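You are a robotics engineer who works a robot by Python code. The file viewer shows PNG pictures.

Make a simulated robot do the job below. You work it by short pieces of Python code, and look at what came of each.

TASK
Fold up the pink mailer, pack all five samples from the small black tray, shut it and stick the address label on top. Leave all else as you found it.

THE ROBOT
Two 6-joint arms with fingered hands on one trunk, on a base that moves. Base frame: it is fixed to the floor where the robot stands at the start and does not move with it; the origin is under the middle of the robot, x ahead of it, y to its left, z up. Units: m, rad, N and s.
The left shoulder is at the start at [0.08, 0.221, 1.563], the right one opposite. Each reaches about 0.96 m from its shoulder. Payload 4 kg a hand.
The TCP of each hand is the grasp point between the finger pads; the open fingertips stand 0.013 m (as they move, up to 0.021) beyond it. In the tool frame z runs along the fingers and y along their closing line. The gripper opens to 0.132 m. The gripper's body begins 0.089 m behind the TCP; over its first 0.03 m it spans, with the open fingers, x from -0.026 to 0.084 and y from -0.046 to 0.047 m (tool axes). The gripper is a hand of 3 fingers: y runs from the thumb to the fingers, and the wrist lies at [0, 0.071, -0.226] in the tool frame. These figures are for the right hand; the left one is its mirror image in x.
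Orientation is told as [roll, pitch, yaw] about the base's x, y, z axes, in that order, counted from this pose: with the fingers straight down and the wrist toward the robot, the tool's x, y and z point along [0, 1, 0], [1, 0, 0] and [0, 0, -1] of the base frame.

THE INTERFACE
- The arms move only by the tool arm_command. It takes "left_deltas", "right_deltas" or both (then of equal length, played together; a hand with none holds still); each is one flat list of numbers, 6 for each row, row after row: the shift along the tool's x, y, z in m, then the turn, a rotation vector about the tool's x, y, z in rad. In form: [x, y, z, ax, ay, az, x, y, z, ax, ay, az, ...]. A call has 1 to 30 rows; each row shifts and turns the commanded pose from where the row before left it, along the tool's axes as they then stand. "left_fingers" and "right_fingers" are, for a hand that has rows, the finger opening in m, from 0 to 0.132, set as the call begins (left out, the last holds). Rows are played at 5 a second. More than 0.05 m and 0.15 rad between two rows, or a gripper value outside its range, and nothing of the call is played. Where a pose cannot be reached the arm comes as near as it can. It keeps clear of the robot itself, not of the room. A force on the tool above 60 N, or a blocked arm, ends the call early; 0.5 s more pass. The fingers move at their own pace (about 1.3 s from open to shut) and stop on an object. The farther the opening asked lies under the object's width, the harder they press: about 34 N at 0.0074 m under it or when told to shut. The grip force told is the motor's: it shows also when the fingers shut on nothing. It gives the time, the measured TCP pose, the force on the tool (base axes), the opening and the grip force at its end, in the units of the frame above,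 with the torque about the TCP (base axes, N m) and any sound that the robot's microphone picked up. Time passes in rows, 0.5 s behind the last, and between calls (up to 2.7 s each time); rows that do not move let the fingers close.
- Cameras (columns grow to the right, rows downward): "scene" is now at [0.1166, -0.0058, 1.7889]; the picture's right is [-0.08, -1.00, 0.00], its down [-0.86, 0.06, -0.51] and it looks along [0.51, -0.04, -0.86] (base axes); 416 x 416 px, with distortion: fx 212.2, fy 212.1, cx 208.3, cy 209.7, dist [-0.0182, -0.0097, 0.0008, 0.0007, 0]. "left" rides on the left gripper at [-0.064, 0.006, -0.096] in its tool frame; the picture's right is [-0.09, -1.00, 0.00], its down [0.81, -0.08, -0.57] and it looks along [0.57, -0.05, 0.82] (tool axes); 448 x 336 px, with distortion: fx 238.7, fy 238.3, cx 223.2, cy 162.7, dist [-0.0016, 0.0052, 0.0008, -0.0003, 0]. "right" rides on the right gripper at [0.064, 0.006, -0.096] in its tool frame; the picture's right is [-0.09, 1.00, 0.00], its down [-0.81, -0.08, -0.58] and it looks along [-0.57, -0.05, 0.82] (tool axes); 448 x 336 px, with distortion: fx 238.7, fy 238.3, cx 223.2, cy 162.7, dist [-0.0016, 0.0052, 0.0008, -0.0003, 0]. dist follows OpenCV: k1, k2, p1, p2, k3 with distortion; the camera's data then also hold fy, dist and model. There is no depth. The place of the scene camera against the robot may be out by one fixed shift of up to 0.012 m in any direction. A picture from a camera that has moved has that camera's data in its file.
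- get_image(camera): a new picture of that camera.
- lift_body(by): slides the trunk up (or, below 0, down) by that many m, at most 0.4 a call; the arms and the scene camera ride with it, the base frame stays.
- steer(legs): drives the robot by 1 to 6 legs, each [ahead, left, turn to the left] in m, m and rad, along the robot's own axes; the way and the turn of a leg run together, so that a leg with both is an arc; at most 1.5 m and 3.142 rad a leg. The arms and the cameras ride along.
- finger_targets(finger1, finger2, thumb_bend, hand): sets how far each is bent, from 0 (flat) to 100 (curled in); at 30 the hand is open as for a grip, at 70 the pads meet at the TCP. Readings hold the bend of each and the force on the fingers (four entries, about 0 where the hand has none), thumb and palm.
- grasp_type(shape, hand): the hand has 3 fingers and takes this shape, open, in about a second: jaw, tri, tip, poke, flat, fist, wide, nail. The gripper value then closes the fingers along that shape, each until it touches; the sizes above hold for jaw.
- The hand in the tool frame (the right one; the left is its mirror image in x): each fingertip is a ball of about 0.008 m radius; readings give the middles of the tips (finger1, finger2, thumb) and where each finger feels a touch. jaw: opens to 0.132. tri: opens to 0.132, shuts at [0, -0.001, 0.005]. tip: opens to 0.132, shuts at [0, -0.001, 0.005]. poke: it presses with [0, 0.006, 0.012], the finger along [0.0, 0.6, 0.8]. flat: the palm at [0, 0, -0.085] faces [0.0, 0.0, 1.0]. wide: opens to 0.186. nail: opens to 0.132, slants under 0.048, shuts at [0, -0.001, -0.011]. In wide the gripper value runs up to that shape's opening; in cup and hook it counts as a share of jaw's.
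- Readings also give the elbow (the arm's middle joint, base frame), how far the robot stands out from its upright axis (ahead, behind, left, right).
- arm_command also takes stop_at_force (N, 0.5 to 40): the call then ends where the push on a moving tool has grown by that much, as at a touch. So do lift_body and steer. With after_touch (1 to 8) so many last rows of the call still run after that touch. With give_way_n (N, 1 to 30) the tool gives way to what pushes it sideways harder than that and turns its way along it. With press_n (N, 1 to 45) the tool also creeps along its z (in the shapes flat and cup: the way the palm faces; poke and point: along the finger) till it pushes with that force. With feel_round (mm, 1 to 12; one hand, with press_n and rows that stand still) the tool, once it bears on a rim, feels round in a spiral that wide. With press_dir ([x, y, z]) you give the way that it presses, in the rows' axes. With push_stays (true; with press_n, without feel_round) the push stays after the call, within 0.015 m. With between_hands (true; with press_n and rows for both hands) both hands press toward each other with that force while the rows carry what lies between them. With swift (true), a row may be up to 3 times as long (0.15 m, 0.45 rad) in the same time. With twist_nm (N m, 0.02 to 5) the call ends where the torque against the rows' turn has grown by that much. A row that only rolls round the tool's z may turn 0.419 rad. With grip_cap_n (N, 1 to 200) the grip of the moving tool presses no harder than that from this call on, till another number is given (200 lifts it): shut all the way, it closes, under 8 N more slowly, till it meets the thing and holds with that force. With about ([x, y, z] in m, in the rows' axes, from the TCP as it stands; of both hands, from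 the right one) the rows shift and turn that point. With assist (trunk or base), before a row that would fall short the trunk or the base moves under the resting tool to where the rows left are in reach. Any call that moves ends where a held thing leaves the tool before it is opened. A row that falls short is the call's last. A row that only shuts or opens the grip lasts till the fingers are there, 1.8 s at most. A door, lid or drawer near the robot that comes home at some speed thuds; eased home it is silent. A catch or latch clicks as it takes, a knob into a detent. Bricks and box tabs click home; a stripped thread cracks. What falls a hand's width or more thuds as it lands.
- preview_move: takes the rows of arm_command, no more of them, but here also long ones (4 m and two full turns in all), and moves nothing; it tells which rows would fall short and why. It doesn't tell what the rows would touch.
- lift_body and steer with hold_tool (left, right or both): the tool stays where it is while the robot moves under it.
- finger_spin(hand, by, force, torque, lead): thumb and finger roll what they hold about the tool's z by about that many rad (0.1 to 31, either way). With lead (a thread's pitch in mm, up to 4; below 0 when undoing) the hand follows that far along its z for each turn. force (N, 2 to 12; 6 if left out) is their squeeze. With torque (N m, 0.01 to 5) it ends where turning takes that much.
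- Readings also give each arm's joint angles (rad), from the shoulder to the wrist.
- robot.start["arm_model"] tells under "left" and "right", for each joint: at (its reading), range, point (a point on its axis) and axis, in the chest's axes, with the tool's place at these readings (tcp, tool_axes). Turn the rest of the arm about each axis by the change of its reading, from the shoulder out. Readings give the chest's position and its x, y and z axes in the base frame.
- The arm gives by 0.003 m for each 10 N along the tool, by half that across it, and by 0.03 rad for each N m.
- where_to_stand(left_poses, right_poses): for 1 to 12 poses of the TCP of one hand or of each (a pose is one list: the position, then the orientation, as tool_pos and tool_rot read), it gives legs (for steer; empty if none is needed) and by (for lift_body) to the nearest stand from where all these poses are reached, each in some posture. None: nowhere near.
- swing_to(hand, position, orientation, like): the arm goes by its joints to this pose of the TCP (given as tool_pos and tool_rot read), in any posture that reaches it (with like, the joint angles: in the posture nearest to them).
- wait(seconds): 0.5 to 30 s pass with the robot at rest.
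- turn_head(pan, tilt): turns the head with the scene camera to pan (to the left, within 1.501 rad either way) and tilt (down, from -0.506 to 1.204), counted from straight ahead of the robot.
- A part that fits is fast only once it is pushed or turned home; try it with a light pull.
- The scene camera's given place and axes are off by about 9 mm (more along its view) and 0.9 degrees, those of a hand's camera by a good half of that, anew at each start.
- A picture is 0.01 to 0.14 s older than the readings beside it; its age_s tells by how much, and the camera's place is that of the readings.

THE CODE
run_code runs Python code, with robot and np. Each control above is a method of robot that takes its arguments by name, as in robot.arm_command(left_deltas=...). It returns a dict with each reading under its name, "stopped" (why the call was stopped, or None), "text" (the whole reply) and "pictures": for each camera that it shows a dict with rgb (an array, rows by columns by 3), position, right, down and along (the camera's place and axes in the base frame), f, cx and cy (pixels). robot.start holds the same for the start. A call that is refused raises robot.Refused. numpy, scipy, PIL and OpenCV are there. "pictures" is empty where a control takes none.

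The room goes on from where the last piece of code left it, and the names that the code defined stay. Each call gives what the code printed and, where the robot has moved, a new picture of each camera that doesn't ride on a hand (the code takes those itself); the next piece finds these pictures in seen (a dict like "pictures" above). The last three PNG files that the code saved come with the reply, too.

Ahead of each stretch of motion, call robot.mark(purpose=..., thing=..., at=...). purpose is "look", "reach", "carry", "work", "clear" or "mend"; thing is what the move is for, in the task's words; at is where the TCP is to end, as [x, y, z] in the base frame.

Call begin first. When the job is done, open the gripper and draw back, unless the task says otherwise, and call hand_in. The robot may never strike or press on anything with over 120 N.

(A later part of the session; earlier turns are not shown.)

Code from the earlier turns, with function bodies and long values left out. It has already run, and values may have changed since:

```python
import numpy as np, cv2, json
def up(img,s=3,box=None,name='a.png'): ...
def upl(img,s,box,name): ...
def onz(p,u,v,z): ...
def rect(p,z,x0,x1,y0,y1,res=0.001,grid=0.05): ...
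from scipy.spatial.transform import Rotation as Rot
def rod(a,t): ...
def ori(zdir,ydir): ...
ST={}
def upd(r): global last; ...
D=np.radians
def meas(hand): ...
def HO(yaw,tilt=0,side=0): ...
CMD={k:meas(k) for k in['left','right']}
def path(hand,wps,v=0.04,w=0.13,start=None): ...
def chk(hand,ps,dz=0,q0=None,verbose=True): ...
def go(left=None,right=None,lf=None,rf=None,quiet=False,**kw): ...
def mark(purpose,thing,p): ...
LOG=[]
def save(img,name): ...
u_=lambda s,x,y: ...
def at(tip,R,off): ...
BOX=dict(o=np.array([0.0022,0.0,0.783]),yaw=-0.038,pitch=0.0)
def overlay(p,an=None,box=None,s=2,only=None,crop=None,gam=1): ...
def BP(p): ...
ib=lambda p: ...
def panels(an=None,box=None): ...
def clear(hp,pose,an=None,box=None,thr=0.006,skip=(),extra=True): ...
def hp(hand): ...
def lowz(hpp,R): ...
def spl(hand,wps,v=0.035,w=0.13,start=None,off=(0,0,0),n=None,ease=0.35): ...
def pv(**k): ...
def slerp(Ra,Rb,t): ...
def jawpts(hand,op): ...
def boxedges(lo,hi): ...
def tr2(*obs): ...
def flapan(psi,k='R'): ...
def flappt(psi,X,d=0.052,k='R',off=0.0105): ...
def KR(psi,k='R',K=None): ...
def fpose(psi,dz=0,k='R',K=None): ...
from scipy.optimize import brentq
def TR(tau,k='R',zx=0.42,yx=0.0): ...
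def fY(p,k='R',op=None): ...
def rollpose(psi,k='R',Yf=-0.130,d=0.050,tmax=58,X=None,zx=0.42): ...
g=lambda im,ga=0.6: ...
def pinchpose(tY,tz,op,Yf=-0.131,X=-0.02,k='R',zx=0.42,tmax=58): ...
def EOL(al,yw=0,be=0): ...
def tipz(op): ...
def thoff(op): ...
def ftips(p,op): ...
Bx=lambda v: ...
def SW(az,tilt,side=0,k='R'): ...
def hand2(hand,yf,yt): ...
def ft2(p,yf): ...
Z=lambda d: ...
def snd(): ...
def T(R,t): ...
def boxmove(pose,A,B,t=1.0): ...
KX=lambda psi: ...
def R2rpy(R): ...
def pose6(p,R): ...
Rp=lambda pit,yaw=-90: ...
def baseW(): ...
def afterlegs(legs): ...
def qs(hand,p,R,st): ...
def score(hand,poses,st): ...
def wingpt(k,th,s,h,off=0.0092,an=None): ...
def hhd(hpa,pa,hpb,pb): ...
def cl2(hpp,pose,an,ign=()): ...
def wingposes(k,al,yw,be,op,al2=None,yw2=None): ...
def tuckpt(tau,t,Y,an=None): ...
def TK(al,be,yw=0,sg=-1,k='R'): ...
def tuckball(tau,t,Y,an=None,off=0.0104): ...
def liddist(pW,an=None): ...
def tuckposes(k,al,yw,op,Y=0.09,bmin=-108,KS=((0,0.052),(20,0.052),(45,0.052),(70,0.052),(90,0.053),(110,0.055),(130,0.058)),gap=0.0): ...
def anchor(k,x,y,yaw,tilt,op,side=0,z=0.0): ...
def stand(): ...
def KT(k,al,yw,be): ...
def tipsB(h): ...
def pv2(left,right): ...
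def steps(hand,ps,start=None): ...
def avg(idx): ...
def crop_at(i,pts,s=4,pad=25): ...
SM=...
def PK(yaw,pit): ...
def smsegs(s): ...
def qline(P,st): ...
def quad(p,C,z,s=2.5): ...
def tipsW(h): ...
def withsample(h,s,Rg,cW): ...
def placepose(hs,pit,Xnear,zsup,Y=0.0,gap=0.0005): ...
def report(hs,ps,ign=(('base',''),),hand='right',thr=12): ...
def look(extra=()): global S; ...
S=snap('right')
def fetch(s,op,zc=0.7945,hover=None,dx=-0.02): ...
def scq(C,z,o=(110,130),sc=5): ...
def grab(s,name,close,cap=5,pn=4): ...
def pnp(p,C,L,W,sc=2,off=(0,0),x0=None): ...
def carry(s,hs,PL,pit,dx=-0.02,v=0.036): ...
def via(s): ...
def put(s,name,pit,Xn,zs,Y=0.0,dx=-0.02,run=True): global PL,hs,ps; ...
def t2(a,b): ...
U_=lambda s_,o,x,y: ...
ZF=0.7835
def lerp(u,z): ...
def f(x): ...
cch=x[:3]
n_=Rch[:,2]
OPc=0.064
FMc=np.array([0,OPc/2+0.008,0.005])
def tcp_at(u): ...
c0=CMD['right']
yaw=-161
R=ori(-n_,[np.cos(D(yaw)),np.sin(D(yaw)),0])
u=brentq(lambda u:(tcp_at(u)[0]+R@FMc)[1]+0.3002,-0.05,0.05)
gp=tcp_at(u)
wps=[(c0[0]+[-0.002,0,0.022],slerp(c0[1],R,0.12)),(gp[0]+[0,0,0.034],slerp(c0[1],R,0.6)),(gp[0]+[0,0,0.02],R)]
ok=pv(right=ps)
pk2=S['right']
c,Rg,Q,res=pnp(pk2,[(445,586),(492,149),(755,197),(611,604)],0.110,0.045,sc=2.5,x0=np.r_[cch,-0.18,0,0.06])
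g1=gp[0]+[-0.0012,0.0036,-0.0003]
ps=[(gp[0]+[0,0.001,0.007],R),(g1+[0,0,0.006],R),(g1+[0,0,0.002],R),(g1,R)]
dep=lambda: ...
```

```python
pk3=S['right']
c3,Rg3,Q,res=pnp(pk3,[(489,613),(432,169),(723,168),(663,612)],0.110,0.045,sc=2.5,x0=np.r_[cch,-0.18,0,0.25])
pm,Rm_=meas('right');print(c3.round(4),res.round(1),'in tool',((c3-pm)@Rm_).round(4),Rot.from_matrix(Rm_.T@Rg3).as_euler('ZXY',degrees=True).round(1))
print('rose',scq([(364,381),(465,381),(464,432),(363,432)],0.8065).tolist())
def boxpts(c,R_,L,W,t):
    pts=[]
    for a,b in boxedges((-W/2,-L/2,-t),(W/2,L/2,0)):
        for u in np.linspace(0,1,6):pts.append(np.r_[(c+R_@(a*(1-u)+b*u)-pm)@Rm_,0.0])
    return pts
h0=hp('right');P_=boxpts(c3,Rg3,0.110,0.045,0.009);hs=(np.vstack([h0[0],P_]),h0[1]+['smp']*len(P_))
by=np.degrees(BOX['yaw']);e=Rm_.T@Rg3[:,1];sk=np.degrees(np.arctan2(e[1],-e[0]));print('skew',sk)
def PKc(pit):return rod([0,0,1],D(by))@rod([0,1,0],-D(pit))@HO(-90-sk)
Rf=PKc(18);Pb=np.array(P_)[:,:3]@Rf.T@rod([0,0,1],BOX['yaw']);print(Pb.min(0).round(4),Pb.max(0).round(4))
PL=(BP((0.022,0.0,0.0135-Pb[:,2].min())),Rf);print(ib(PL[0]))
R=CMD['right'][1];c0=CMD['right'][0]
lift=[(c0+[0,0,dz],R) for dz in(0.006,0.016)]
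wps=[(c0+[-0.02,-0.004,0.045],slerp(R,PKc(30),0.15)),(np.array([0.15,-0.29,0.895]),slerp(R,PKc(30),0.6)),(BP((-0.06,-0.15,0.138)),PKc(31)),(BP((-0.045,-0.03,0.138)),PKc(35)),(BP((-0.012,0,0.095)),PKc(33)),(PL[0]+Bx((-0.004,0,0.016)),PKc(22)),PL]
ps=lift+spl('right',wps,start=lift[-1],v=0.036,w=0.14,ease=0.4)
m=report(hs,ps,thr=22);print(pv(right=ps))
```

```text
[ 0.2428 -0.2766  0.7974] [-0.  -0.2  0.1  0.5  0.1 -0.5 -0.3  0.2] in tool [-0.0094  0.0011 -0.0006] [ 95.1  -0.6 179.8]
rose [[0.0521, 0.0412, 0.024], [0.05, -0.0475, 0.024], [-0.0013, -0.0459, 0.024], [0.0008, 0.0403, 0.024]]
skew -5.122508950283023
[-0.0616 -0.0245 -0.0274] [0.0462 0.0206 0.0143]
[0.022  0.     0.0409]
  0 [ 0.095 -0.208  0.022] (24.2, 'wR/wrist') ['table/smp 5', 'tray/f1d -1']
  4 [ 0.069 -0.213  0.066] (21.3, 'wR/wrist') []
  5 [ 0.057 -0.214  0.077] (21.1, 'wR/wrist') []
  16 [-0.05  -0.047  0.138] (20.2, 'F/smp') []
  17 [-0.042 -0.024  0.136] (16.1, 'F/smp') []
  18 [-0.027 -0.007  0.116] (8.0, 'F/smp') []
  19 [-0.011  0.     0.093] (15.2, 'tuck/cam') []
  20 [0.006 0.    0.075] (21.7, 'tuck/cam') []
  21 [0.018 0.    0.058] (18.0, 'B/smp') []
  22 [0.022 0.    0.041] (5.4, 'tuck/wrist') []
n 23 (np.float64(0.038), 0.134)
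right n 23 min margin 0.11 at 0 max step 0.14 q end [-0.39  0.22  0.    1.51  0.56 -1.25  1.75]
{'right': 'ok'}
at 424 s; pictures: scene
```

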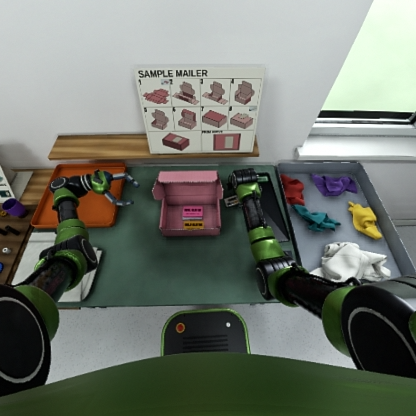

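```python
Rf=PKc(21.5);Pb=np.array(P_)[:,:3]@Rf.T@rod([0,0,1],BOX['yaw'])
PL=(BP((0.021,-0.001,0.0132-Pb[:,2].min())),Rf);print(ib(PL[0]))
wps=[(c0+[-0.02,-0.008,0.045],slerp(R,PKc(30),0.15)),(np.array([0.15,-0.295,0.895]),slerp(R,PKc(30),0.6)),(BP((-0.055,-0.15,0.14)),PKc(32)),(BP((-0.036,-0.03,0.14)),PKc(38)),(BP((-0.007,0,0.099)),PKc(37)),(PL[0]+Bx((-0.005,0,0.016)),PKc(26)),PL]
ps=lift+spl('right',wps,start=lift[-1],v=0.036,w=0.14,ease=0.45)
m=report(hs,ps,thr=20);ok=pv(right=ps);mc=min(cl2(hs,p_,{},ign=[('base','')])[0] for p_ in ps);print(ok,mc)
if ok['right']=='ok' and mc>9:
    mark('carry','shade chart sample',PL[0]);r=go(right=ps);SM.pop('chart');look();print(ib(meas('right')[0]))
```

```text
[ 0.021  -0.001   0.0441]
  0 [ 0.095 -0.208  0.022] (24.2, 'wR/wrist') ['table/smp 5', 'tray/f1d -1']
  16 [-0.041 -0.046  0.14 ] (17.7, 'F/smp') []
  17 [-0.032 -0.023  0.138] (17.7, 'F/smp') []
  18 [-0.017 -0.005  0.116] (18.2, 'F/smp') []
  19 [-0.003 -0.     0.094] (14.7, 'tuck/cam') []
  21 [ 0.017 -0.001  0.058] (19.7, 'B/smp') []
  22 [ 0.021 -0.001  0.044] (13.7, 'B/smp') []
n 23 (np.float64(0.038), 0.137)
right n 23 min margin 0.11 at 0 max step 0.14 q end [-0.4   0.19  0.    1.55  0.54 -1.21  1.73]
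{'right': 'ok'} 13.7
left W [0.1822 0.1457 0.946 ] err [ 1.2  0.6 -1.5] 0.003 F [-0.4  0.8  0.7] open 0.0489 grip 0.0 ff [0.1, 0.0, 0.0, 0.0, 0.0, 0.1]
right W [ 0.178  -0.0747  0.8284] err [ 1.8 -0.1  1.8] 0.006 F [-0.5 -0.1  0.4] open 0.0429 grip 5.4 ff [2.7, 1.4, 0.0, 0.0, 3.9, 0.0]
  > right joints allow a turn about the tool's z of: [0.873, -1.571]
t 429.0
[ 0.0228 -0.0011  0.0459]
at 429 s; pictures: scene, c.png, a.png
```

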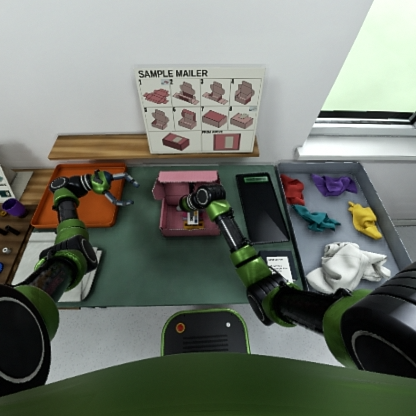

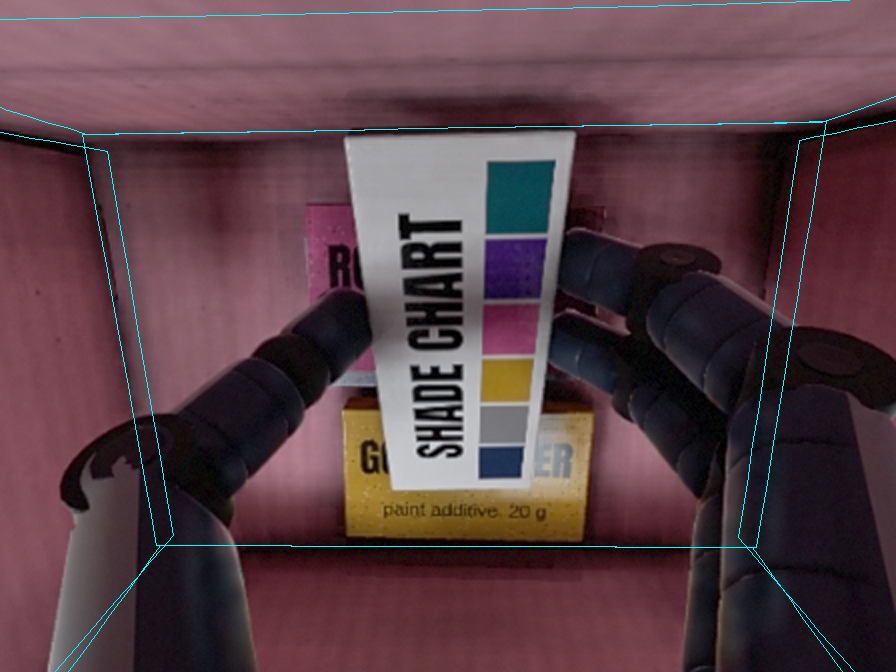

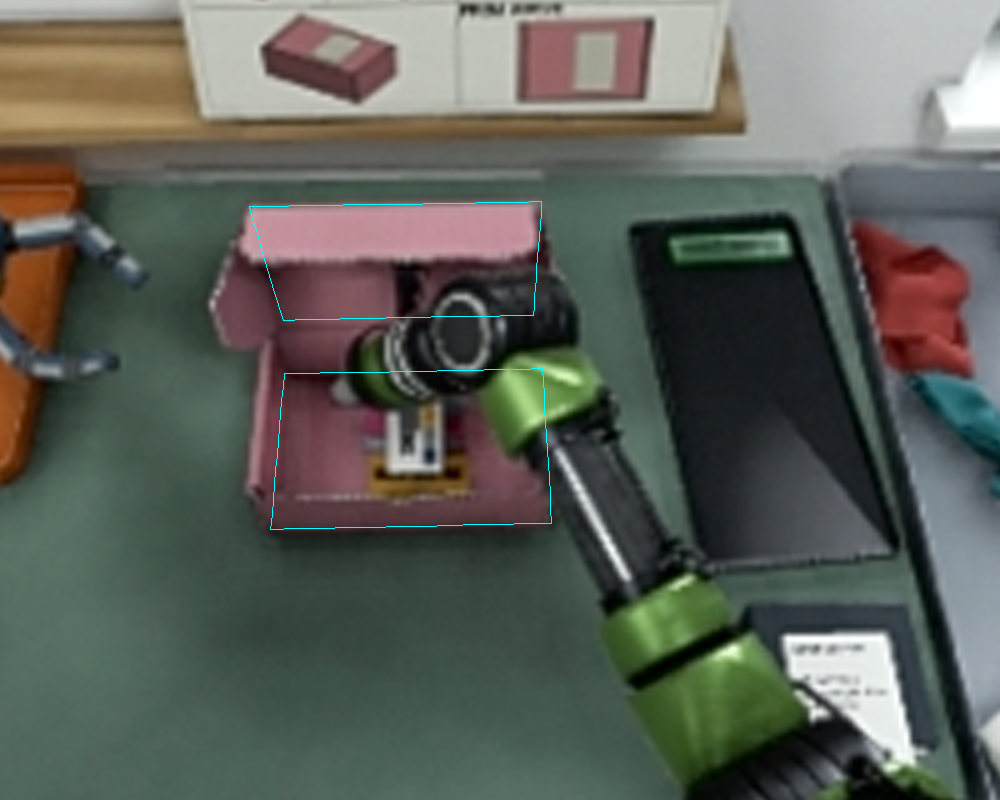

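```python
def HK(pit,tilt,yaw=-90):return rod([0,1,0],-D(pit))@HO(yaw,tilt)
OPh=0.03;F2h=np.array([-0.012,OPh/2+0.008,0.005]);hk=jawpts('right',OPh)
nob=list(panels())
for pit in(22,30,38):
  for tilt in(10,20,30):
    R=HK(pit,tilt);o=[]
    for z in(0.795,0.812):
        p_=at((0.385,-0.3825,z),R,F2h);q,m,sl=qs('right',*p_,stand())
        o.append('m %.2f sl %.3f %s'%(m,sl,[c for c in clear(hk,p_,thr=0.05,skip=nob) if not c.startswith(('table','tray'))]))
    print(pit,tilt,o)
print('green',[onz(pk3,*u_(2.5,*c_),0.7935).round(4) for c_ in((40,37),)],[onz(pk2,*u_(2.5,*c_),0.7935).round(4) for c_ in((72,66),)])
im=rect(S['scene'],0.7915,0.30,0.42,-0.48,-0.27,res=0.00025,grid=0.01);save(g(im,0.45),'a.png')
```

```text
22 10 ["m -9.00 sl -0.025 ['shelf/wrist -12', 'card/wrist 21', 'wall/cam 43']", "m -9.00 sl -0.016 ['shelf/palm -14', 'card/wrist 16', 'wall/cam 43']"]
22 20 ["m -9.00 sl -0.047 ['shelf/palm 10', 'card/palm 43', 'wall/cam 42']", "m -9.00 sl -0.038 ['shelf/palm -1', 'card/palm 33', 'wall/cam 42']"]
22 30 ["m -9.00 sl -0.074 ['shelf/palm 29', 'wall/cam 40']", "m -9.00 sl -0.066 ['shelf/palm 20', 'wall/cam 40']"]
30 10 ["m -9.00 sl -0.008 ['shelf/wrist 2', 'card/wrist 32']", "m 0.34 sl 0.001 ['shelf/wrist -2', 'card/wrist 26']"]
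30 20 ["m -9.00 sl -0.031 ['shelf/palm 20']", "m -9.00 sl -0.022 ['shelf/palm 10', 'card/palm 41']"]
30 30 ["m -9.00 sl -0.061 ['shelf/palm 36']", "m -9.00 sl -0.052 ['shelf/palm 25']"]
38 10 ["m 0.44 sl 0.005 ['shelf/cam 9', 'card/cam 43']", "m 0.59 sl 0.015 ['shelf/cam 3', 'card/cam 35']"]
38 20 ["m -9.00 sl -0.020 ['shelf/cam 27']", "m -9.00 sl -0.011 ['shelf/cam 23']"]
38 30 ["m -9.00 sl -0.051 ['shelf/cam 46']", "m -9.00 sl -0.042 ['shelf/palm 35']"]
green [array([ 0.3425, -0.3289,  0.7935])] [array([ 0.3443, -0.3288,  0.7935])]
at 429 s; pictures: a.png
```

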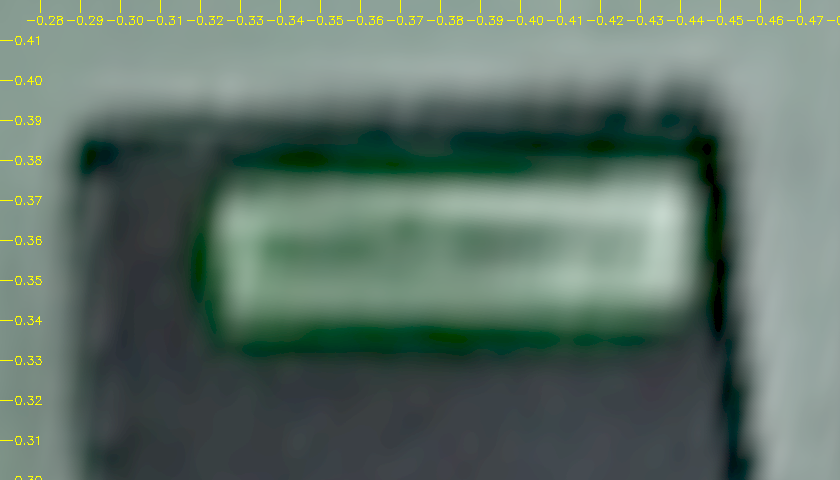

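```python
res=[]
for yaw in(-90,-105,-120):
 for pit in(25,32,40,47):
  for tilt in(5,12,20):
    R=HK(pit,tilt,yaw);tipz_=[(R@np.array(t))[2] for t in((0.012,0.023,0.005),(-0.012,0.023,0.005),(0,-0.023,0.004))]
    cs=[];sl_=[]
    for z in(0.795,0.81):
        p_=at((0.385,-0.3825,z),R,F2h);q,m,sl=qs('right',*p_,stand());sl_.append(sl)
        cs+=[int(c.split()[-1]) for c in clear(hk,p_,thr=0.06,skip=nob) if not c.startswith(('table','tray'))]
    d=R@np.array([0,0.4,-0.92]);res.append((yaw,pit,tilt,round(min(sl_),3),min(cs or[60]),np.round(np.array(tipz_)-tipz_[1],3).tolist(),'link lean %.0f'%np.degrees(np.arctan2(-d[0],d[2]))))
for r_ in res:
    if r_[3]>0.0 and r_[4]>=12:print(r_)
```

```text
(-105, 40, 12, np.float64(0.009), 23, [0.015, 0.0, 0.023], 'link lean 50')
(-105, 47, 5, np.float64(0.025), 14, [0.017, 0.0, 0.021], 'link lean 55')
(-105, 47, 12, np.float64(0.01), 29, [0.017, 0.0, 0.024], 'link lean 57')
(-120, 40, 5, np.float64(0.026), 12, [0.013, 0.0, 0.025], 'link lean 55')
(-120, 40, 12, np.float64(0.014), 20, [0.013, 0.0, 0.029], 'link lean 60')
(-120, 47, 5, np.float64(0.026), 27, [0.015, 0.0, 0.028], 'link lean 62')
(-120, 47, 12, np.float64(0.012), 34, [0.015, 0.0, 0.031], 'link lean 67')
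at 429 s; pictures: none, as the robot has not moved
```

```python
Rh=HK(40,12,-105);by=np.degrees(BOX['yaw']);c0=CMD['right']
out1=[c0]+spl('right',[(c0[0]+Bx((-0.018,0,0.03)),PK(by,28)),(BP((-0.045,-0.015,0.115)),PK(by,30))],v=0.03,ease=0.0)
hov=at((0.378,-0.383,0.812),Rh,F2h)
wps=[(BP((-0.056,-0.14,0.118)),PK(by,31)),(np.array([0.16,-0.335,0.88]),slerp(PK(by,31),Rh,0.5)),(hov[0]+[-0.06,0,0.012],Rh),hov]
full=[c0]+spl('right',[(c0[0]+Bx((-0.018,0,0.03)),PK(by,28)),(BP((-0.045,-0.015,0.115)),PK(by,30))]+wps,v=0.038,w=0.13,ease=0.5)
h6=jawpts('right',0.058)
print(len(full));report(h6,full,thr=14)
for i,p_ in enumerate(full):
    c=[c for c in clear(h6,p_,thr=0.03,skip=nob) if not c.startswith(('table','tray'))]
    if c:print(i,c)
print(pv(right=full))
```

```text
21
  19 [ 0.217 -0.289  0.051] (99, '') ['tray/f2d 7']
  20 [ 0.234 -0.288  0.048] (99, '') ['tray/f2d 4']
n 21 (np.float64(0.043), 0.073)
right n 21 min margin 0.43 at 8 max step 0.16 q end [ 0.29  0.58  0.    0.74  1.3  -1.15  0.73]
19 ['shelf/cam 29']
20 ['shelf/palm 26']
{'right': 'ok'}
at 429 s; pictures: scene
```

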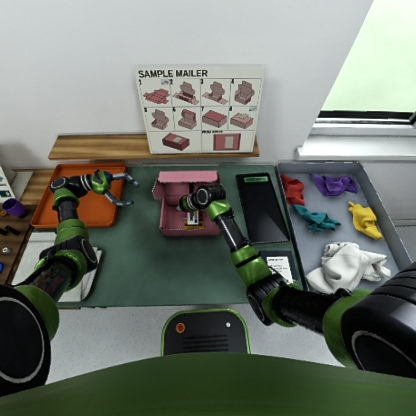

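```python
mark('reach','stirring sticks sample',hov[0]);r=go(right=full,rf=0.058);look()
save(cv2.resize(g(S['right']['rgb'],0.45),None,fx=2.5,fy=2.5,interpolation=cv2.INTER_CUBIC),'c.png');print(tipsW('right'))
save(g(rect(S['right'],0.792,0.30,0.42,-0.48,-0.28,res=0.0002,grid=0.01),0.4),'b.png')
```

```text
left W [0.1825 0.1451 0.9461] err [ 1.5 -0.  -1.4] 0.004 F [ 0.2 -0.1  0.1] open 0.0489 grip 0.0 ff [0.0, 0.0, 0.1, 0.1, 0.0, 0.0]
right W [ 0.3839 -0.3686  0.8313] err [-1.  -3.2  0.9] 0.007 F [-0.4 -0.3  0.4] open 0.0579 grip 0.1 ff [0.0, 0.0, 0.0, 0.1, 0.1, 0.1]
  > right joints allow a turn about the tool's z of: [1.571, -4.363]
t 434.6
[[ 0.3938 -0.4053  0.8231]
 [ 0.3766 -0.3988  0.8076]
 [ 0.3894 -0.3324  0.8409]]
at 435 s; pictures: scene, a.png, c.png, b.png
```

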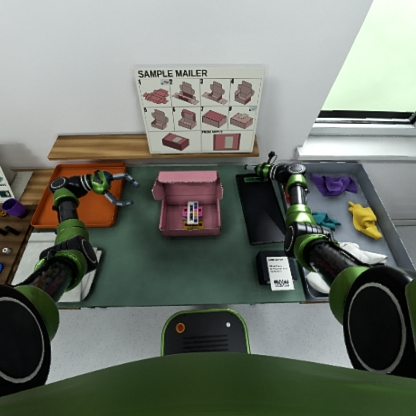

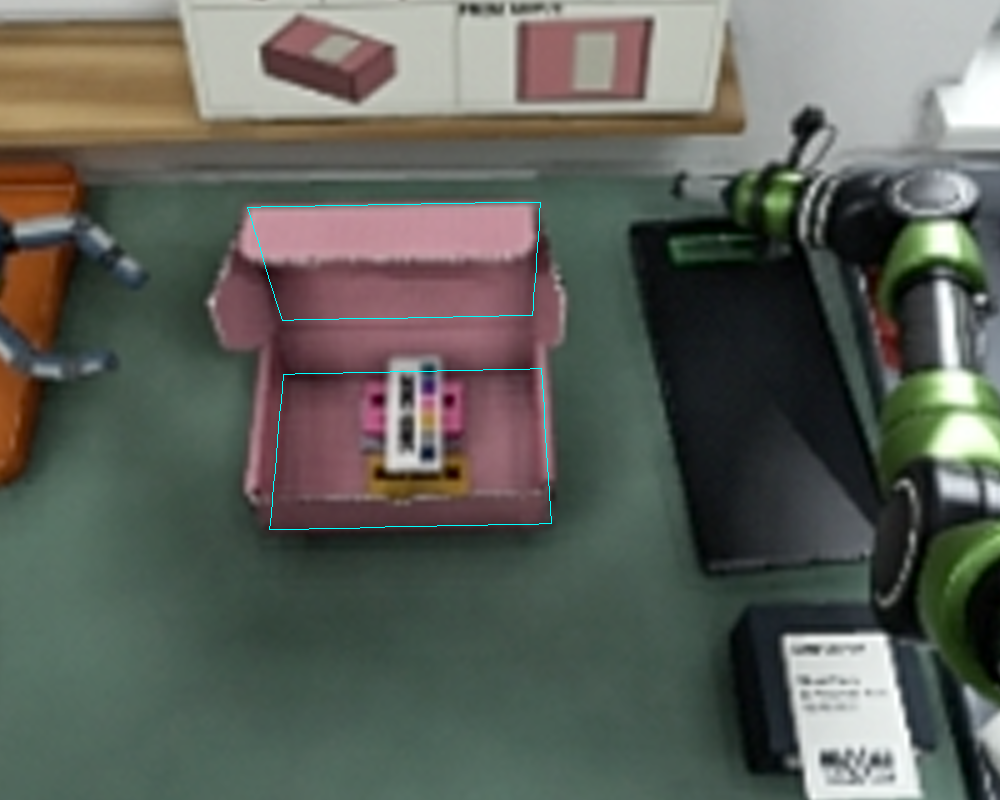

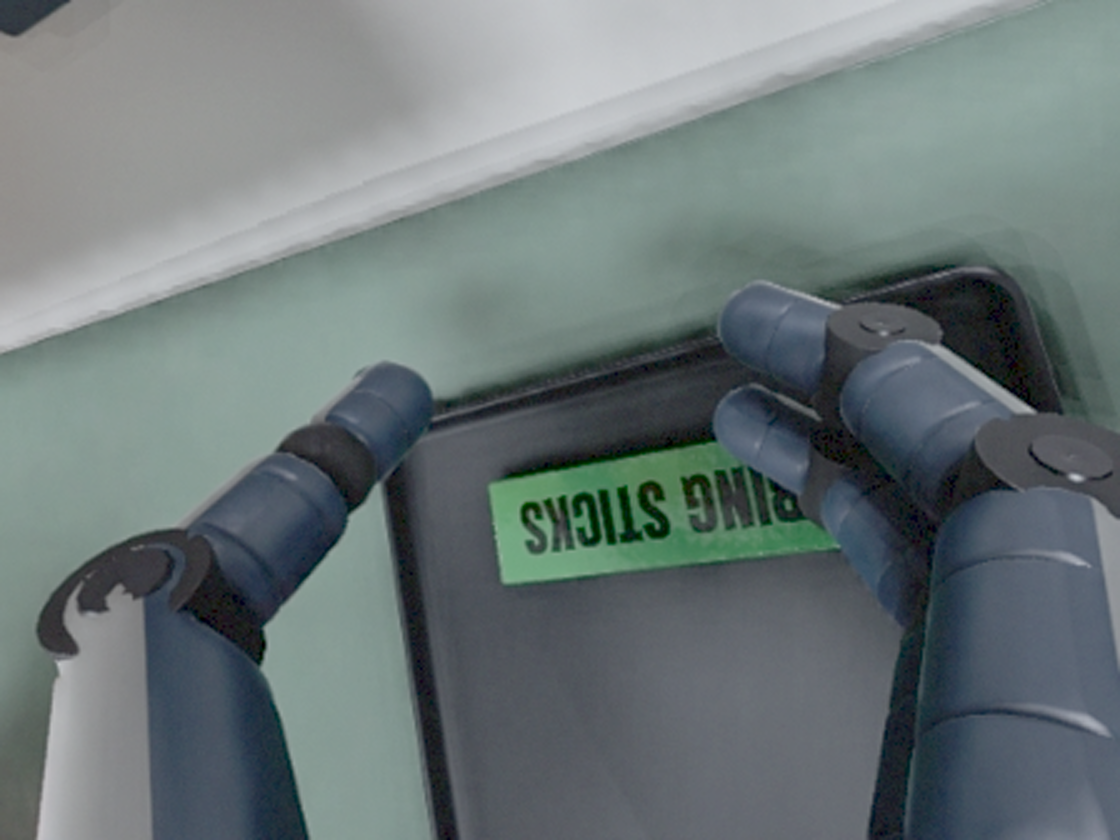

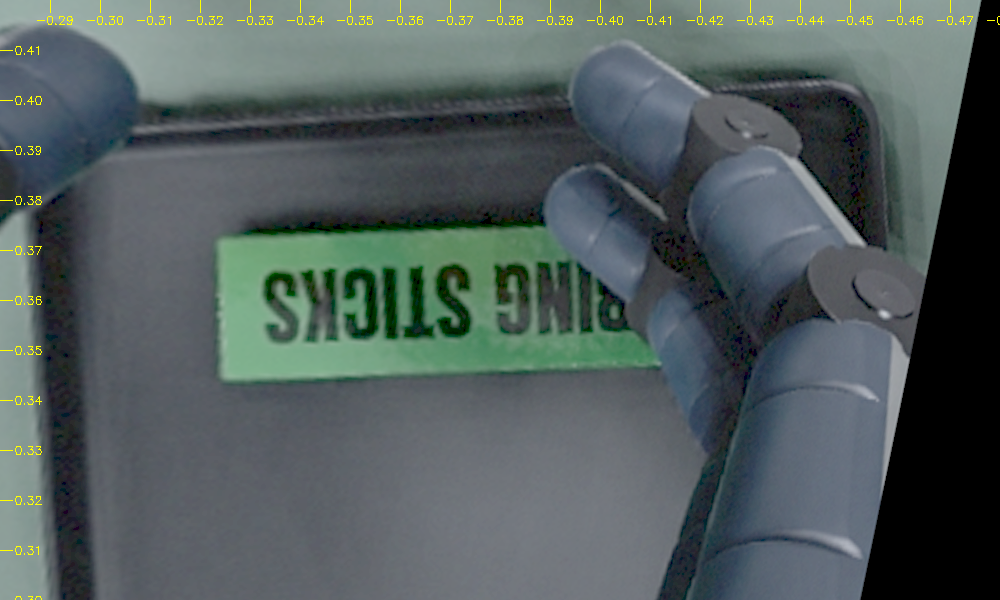

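```python
a=at((0.3855,-0.3765,0.806),Rh,F2h);b=at((0.3855,-0.3765,0.7955),Rh,F2h)
e=at((0.255,-0.372,0.7955),Rh,F2h)
ps=[a,a]+path('right',[(b[0],Rh,2)],start=a)+spl('right',[e],start=b,v=0.016,ease=0.6)
for i,p_ in enumerate(ps):
    c=[c for c in clear(hk,p_,thr=0.025,skip=nob) if not c.startswith(('table','tray'))]
    if c:print(i,c)
chk('right',ps);ok=pv(right=ps);print(len(ps),ok)
if ok['right']=='ok':
    mark('work','stirring sticks sample',e[0]);r=go(right=ps,rf=OPh);look();print(tipsW('right'))
    save(cv2.resize(g(S['right']['rgb'],0.45),None,fx=2.5,fy=2.5,interpolation=cv2.INTER_CUBIC),'c.png')
    save(g(rect(S['right'],0.7935,0.18,0.30,-0.48,-0.28,res=0.0002,grid=0.01),0.4),'b.png')
```

```text
0 ['shelf/cam 22']
1 ['shelf/cam 22']
2 ['shelf/cam 23']
right n 15 min margin 0.57 at 3 max step 0.13 q end [ 0.33  0.16  0.    1.33  1.23 -1.25  0.88]
15 {'right': 'ok'}
left W [0.1824 0.1453 0.9461] err [ 1.5  0.2 -1.4] 0.004 F [-0.   0.1  0.3] open 0.0489 grip 0.1 ff [0.1, 0.0, 0.1, 0.1, 0.0, 0.0]
right W [ 0.2621 -0.3545  0.8147] err [ 0.2 -0.1  0.8] 0.005 F [0.8 0.4 2.5] open 0.0297 grip 0.2 ff [0.0, 2.5, 0.0, 0.1, 0.0, 0.0]
  > right joints allow a turn about the tool's z of: [1.396, -4.363]
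t 438.1
[[ 0.2734 -0.3786  0.8111]
 [ 0.2547 -0.3713  0.7969]
 [ 0.2673 -0.3312  0.8199]]
at 438 s; pictures: scene, a.png, c.png, b.png
```

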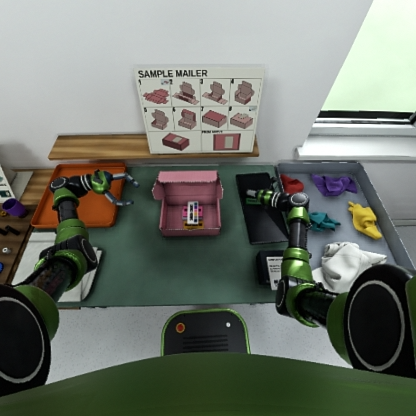

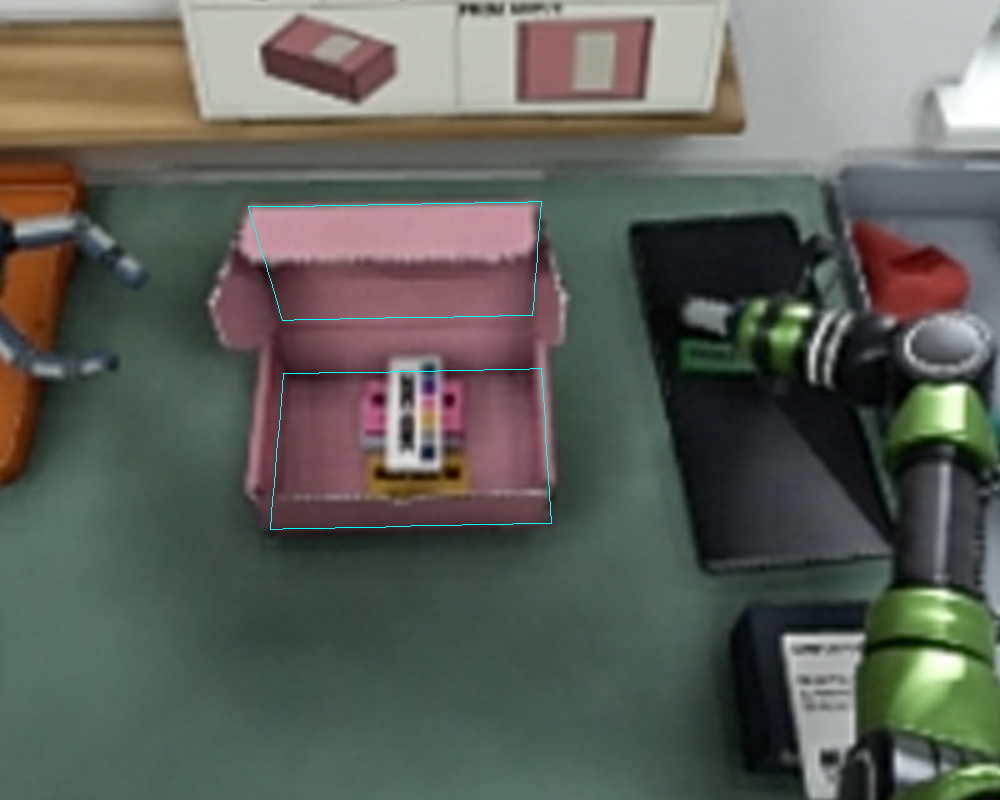

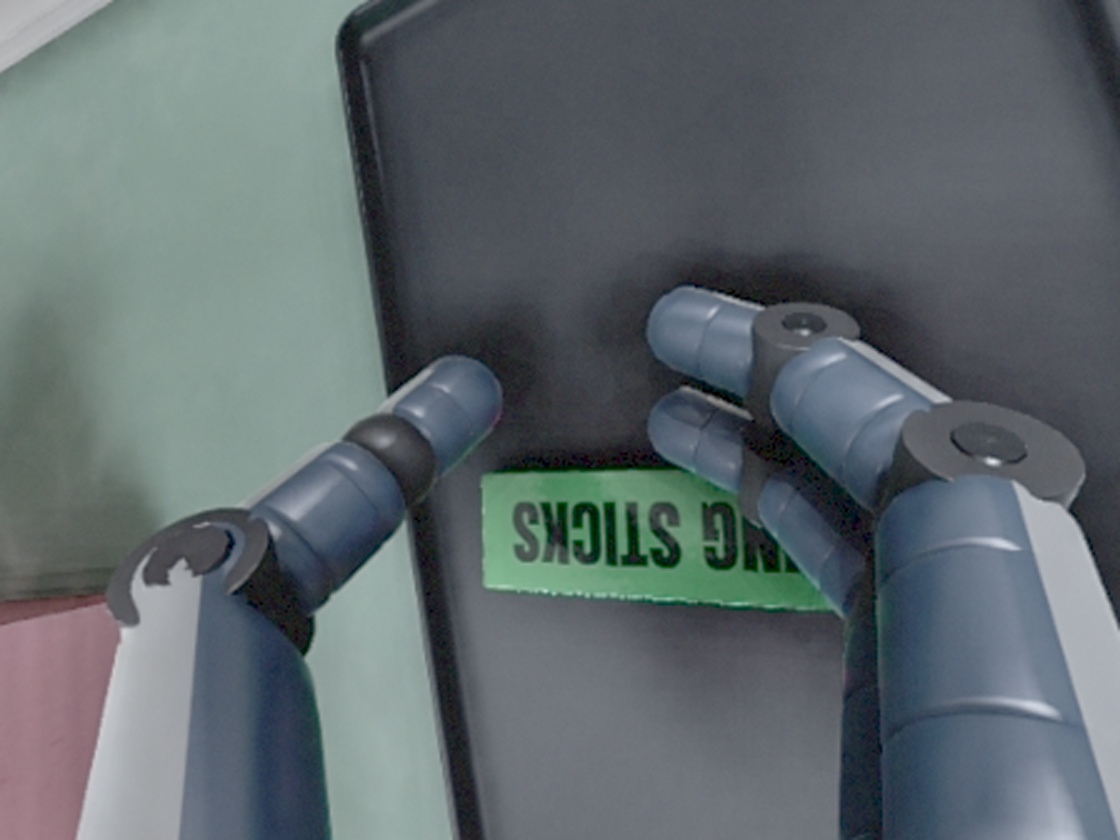

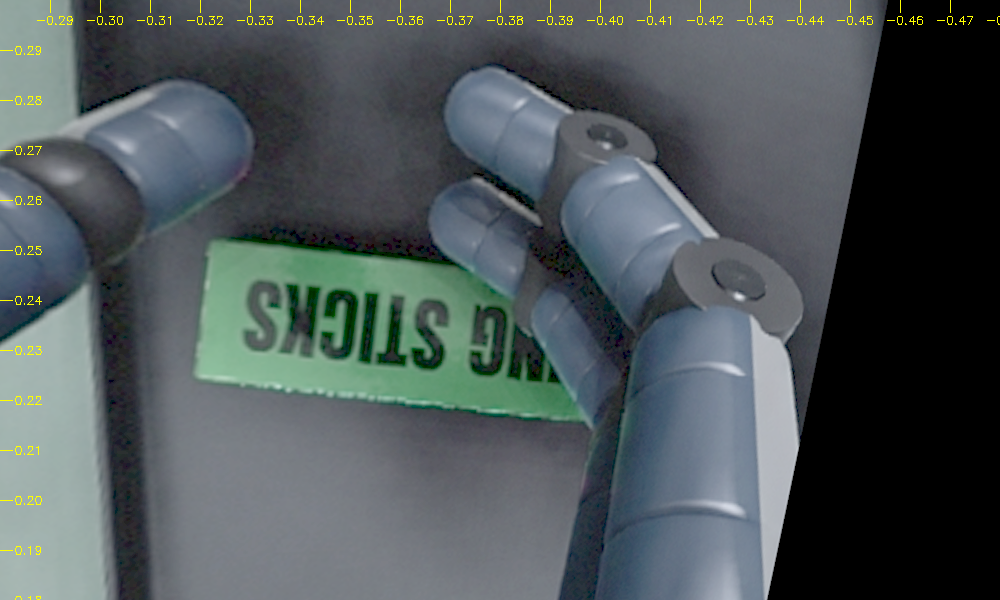

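```python
s=SM['green'];s.update(c=np.array([0.2321,-0.3778]),yaw=-6.4)
R=PK(s['yaw'],0);g0=np.r_[s['c']+[0,-0.0006],0.7925];c0=CMD['right']
ps=spl('right',[(c0[0]+[0.002,-0.003,0.02],slerp(Rh,R,0.25)),(g0+[0.003,0,0.036],slerp(Rh,R,0.8)),(g0+[0,0,0.024],R)],v=0.02,w=0.135,ease=0.1)+[(g0+[0,0,dz],R) for dz in(0.014,0.007,0.003,0.0)]
h122=jawpts('right',0.122)
for i,p_ in enumerate(ps):print(i,p_[0].round(3),'low %.4f'%(p_[0][2]+lowz(h122 if i>1 else hk,p_[1])),[c for c in clear(h122,p_,thr=0.03) if not c.startswith(('table','tray'))])
chk('right',ps);ok=pv(right=ps);print(ok,steps('right',ps))
```

```text
0 [ 0.264 -0.356  0.828] low 0.8029 []
1 [ 0.264 -0.358  0.834] low 0.8103 []
2 [ 0.258 -0.364  0.833] low 0.8029 []
3 [ 0.247 -0.372  0.832] low 0.8059 []
4 [ 0.238 -0.377  0.83 ] low 0.8082 []
5 [ 0.234 -0.378  0.826] low 0.8087 []
6 [ 0.232 -0.378  0.816] low 0.8034 []
7 [ 0.232 -0.378  0.806] low 0.7934 []
8 [ 0.232 -0.378  0.8  ] low 0.7864 []
9 [ 0.232 -0.378  0.796] low 0.7824 []
10 [ 0.232 -0.378  0.792] low 0.7794 []
right n 11 min margin 0.33 at 6 max step 0.16 q end [ 0.24  0.48  0.    1.06  0.7  -1.62  1.47]
{'right': 'ok'} (np.float64(0.014), 0.117)
at 438 s; pictures: scene
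```

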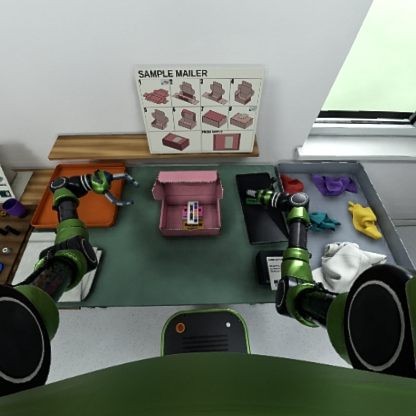

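```python
mark('reach','stirring sticks sample',g0)
r=go(right=ps[:2],quiet=True);r=go(right=ps[2:],rf=0.122);print(tipsW('right'),last.get('right_touch'));look()
save(cv2.resize(g(S['right']['rgb'],0.5),None,fx=2.5,fy=2.5,interpolation=cv2.INTER_CUBIC),'b.png')
```

```text
left W [0.1818 0.1457 0.9463] err [ 0.8  0.6 -1.2] 0.002 F [0.5 0.  0. ] open 0.0489 grip 0.0 ff [0.0, 0.1, 0.0, 0.1, 0.0, 0.0]
right W [ 0.2315 -0.3779  0.7959] err [-0.6  0.5  3.4] 0.007 F [-1.   0.2  7.6] open 0.1218 grip 0.1 ff [3.3, 2.8, 0.0, 0.1, 1.4, 0.1]
  > right joints allow a turn about the tool's z of: [1.396, -4.538]
t 441.3
[[ 0.2345 -0.4485  0.7912]
 [ 0.2113 -0.4459  0.7912]
 [ 0.2399 -0.3086  0.7917]] [[0.0114, 0.074, 0.013], [-0.0118, 0.0741, 0.012], [-0.0006, -0.0702, 0.0117]]
at 441 s; pictures: scene, c.png, a.png, b.png
```

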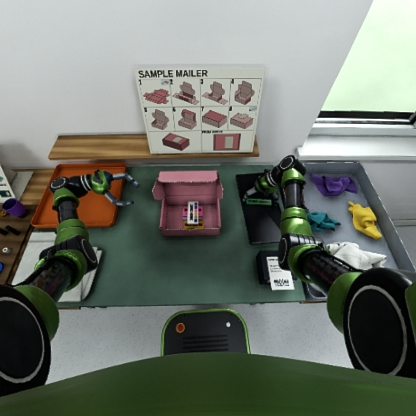

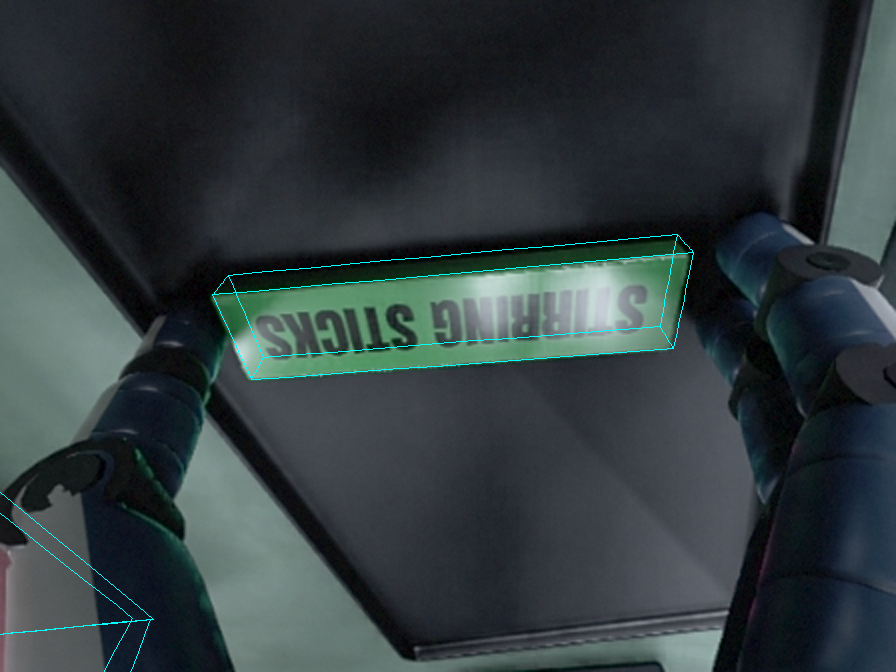

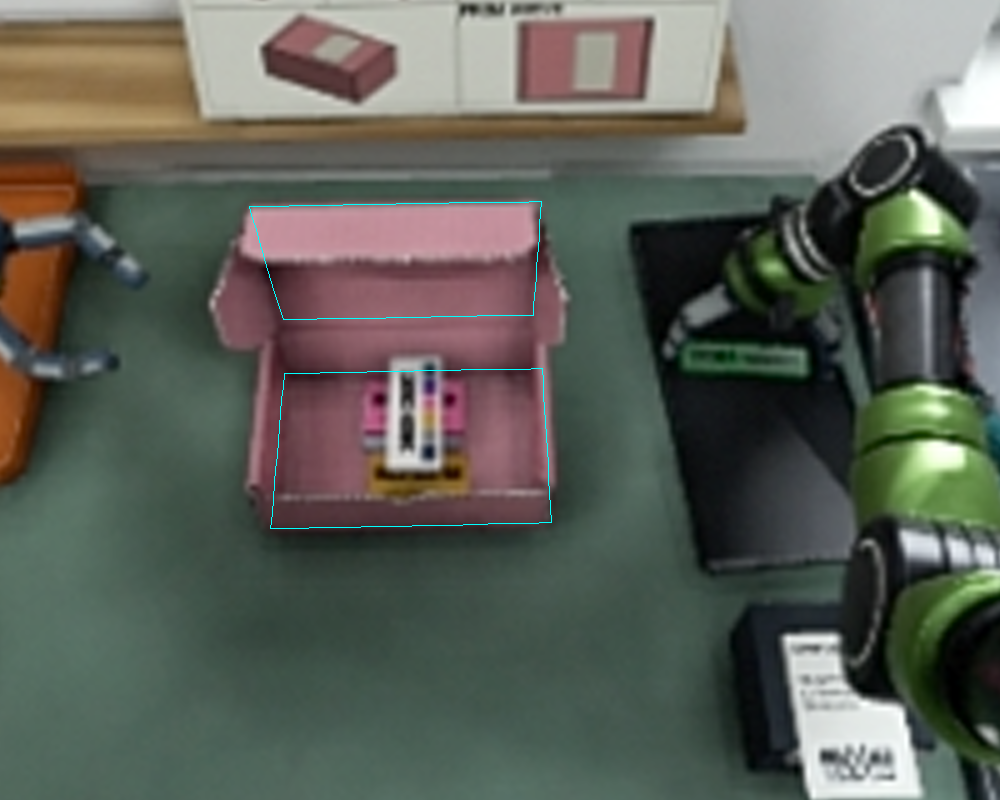

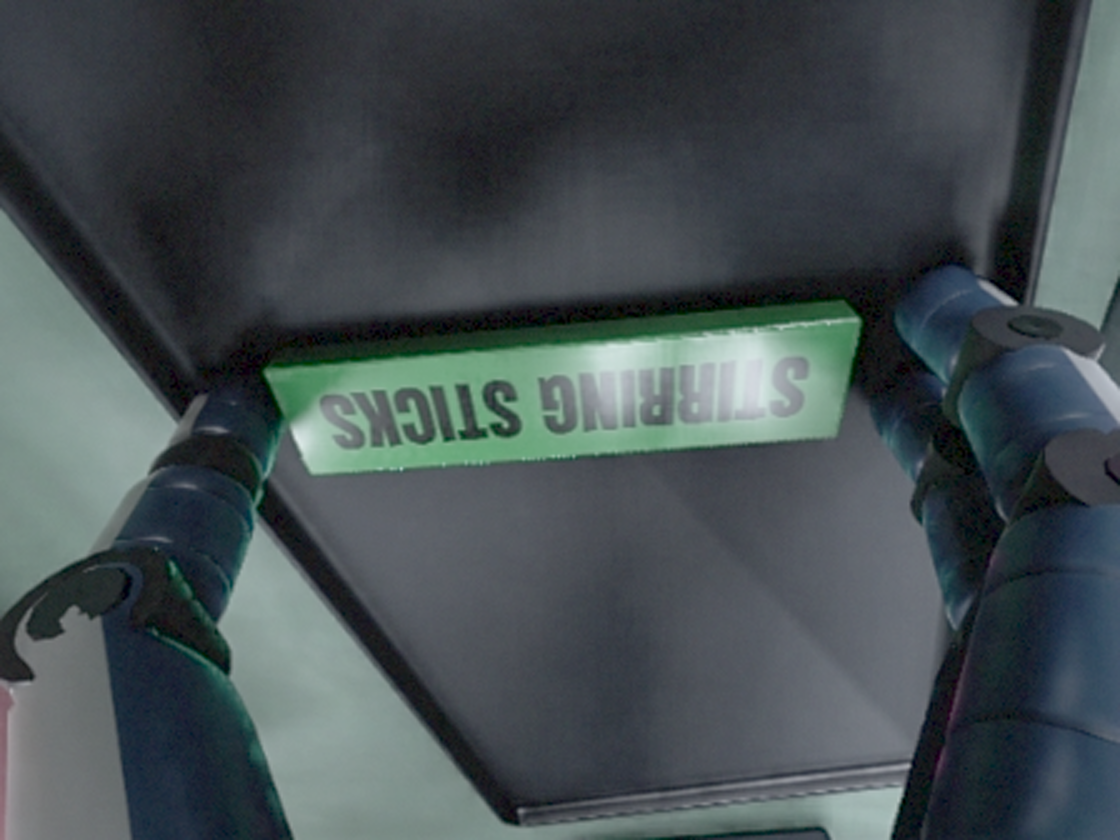

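```python
import inspect
s=SM['green']
mark('reach','stirring sticks sample',CMD['right'][0])
r=go(right=[CMD['right']]*3,rf=0.095,grip_cap_n=6)
print(tipsW('right').round(4))
look()
save(up(S['right']['rgb'],2) if False else overlay(S['right'],s=2,gam=0.65,only=[]),'b.png')
```

```text
left W [0.1821 0.1454 0.9462] err [ 1.1  0.3 -1.3] 0.002 F [0.5 0.  0.6] open 0.0489 grip 0.0 ff [0.0, 0.0, 0.0, 0.0, 0.1, 0.0]
right W [ 0.2323 -0.3794  0.796 ] err [ 0.2 -1.   3.5] 0.005 F [-0.7  0.2  7.7] open 0.1083 grip 5.9 ff [5.8, 5.7, 0.0, 0.0, 7.9, 0.1]
  > right joints allow a turn about the tool's z of: [1.396, -4.538]
t 442.4
[[ 0.2366 -0.4451  0.7918]
 [ 0.2131 -0.4418  0.7917]
 [ 0.2394 -0.317   0.7925]]
at 442 s; pictures: scene, c.png, a.png, b.png
```

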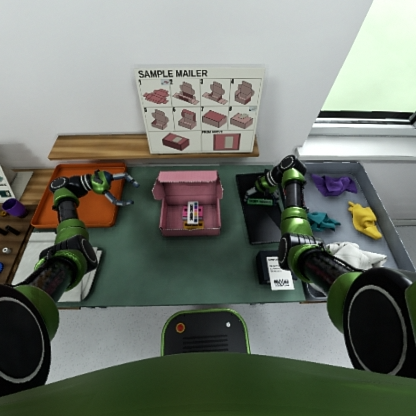

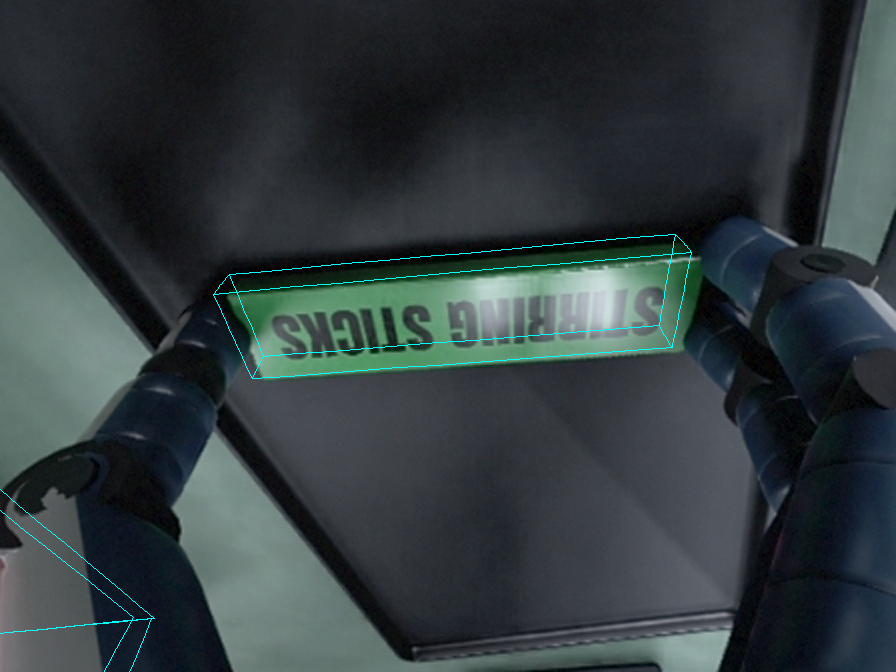

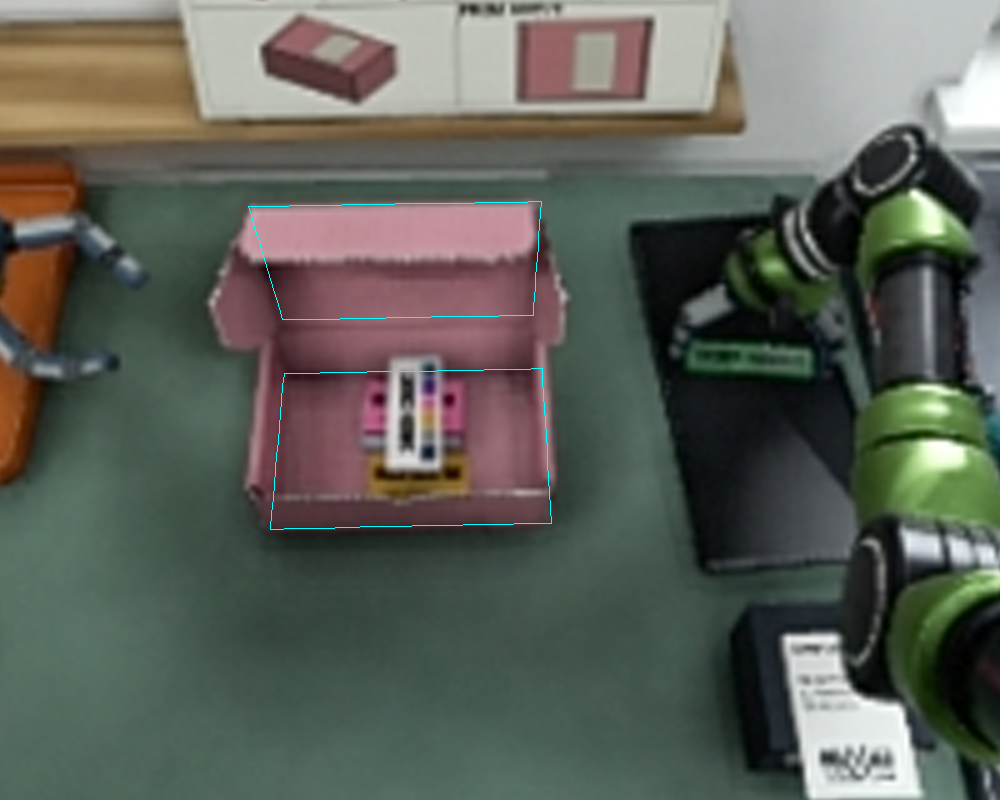

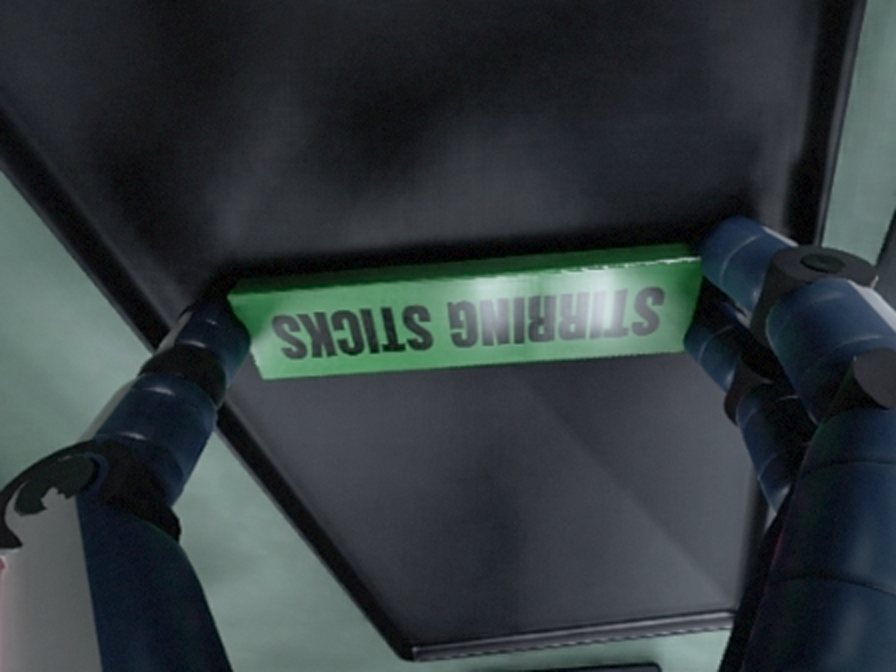

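```python
print(ZF, [(i,p['cam'],round(p['t'],1)) for i,p in enumerate(LOG) if p['cam']=='right'][-22:])
import cv2
def gam(im,gm=0.6):return (255*(im/255.)**gm).astype(np.uint8)
im=S['right']['rgb']
A=cv2.resize(gam(im[125:205,90:170]),None,fx=7,fy=7,interpolation=cv2.INTER_CUBIC)
B_=cv2.resize(gam(im[105:185,310:390]),None,fx=7,fy=7,interpolation=cv2.INTER_CUBIC)
save(np.hstack([A,B_]),'b.png')
```

```text
0.7835 [(248, 'right', 367.7), (249, 'right', 369.6), (252, 'right', 374.4), (255, 'right', 379.4), (258, 'right', 384.0), (261, 'right', 387.3), (264, 'right', 389.9), (267, 'right', 394.3), (270, 'right', 398.2), (273, 'right', 401.1), (276, 'right', 405.9), (279, 'right', 411.7), (282, 'right', 413.7), (283, 'right', 414.8), (286, 'right', 416.7), (289, 'right', 421.5), (292, 'right', 423.8), (295, 'right', 429.0), (298, 'right', 434.6), (301, 'right', 438.1), (304, 'right', 441.3), (307, 'right', 442.4)]
at 442 s; pictures: b.png
```

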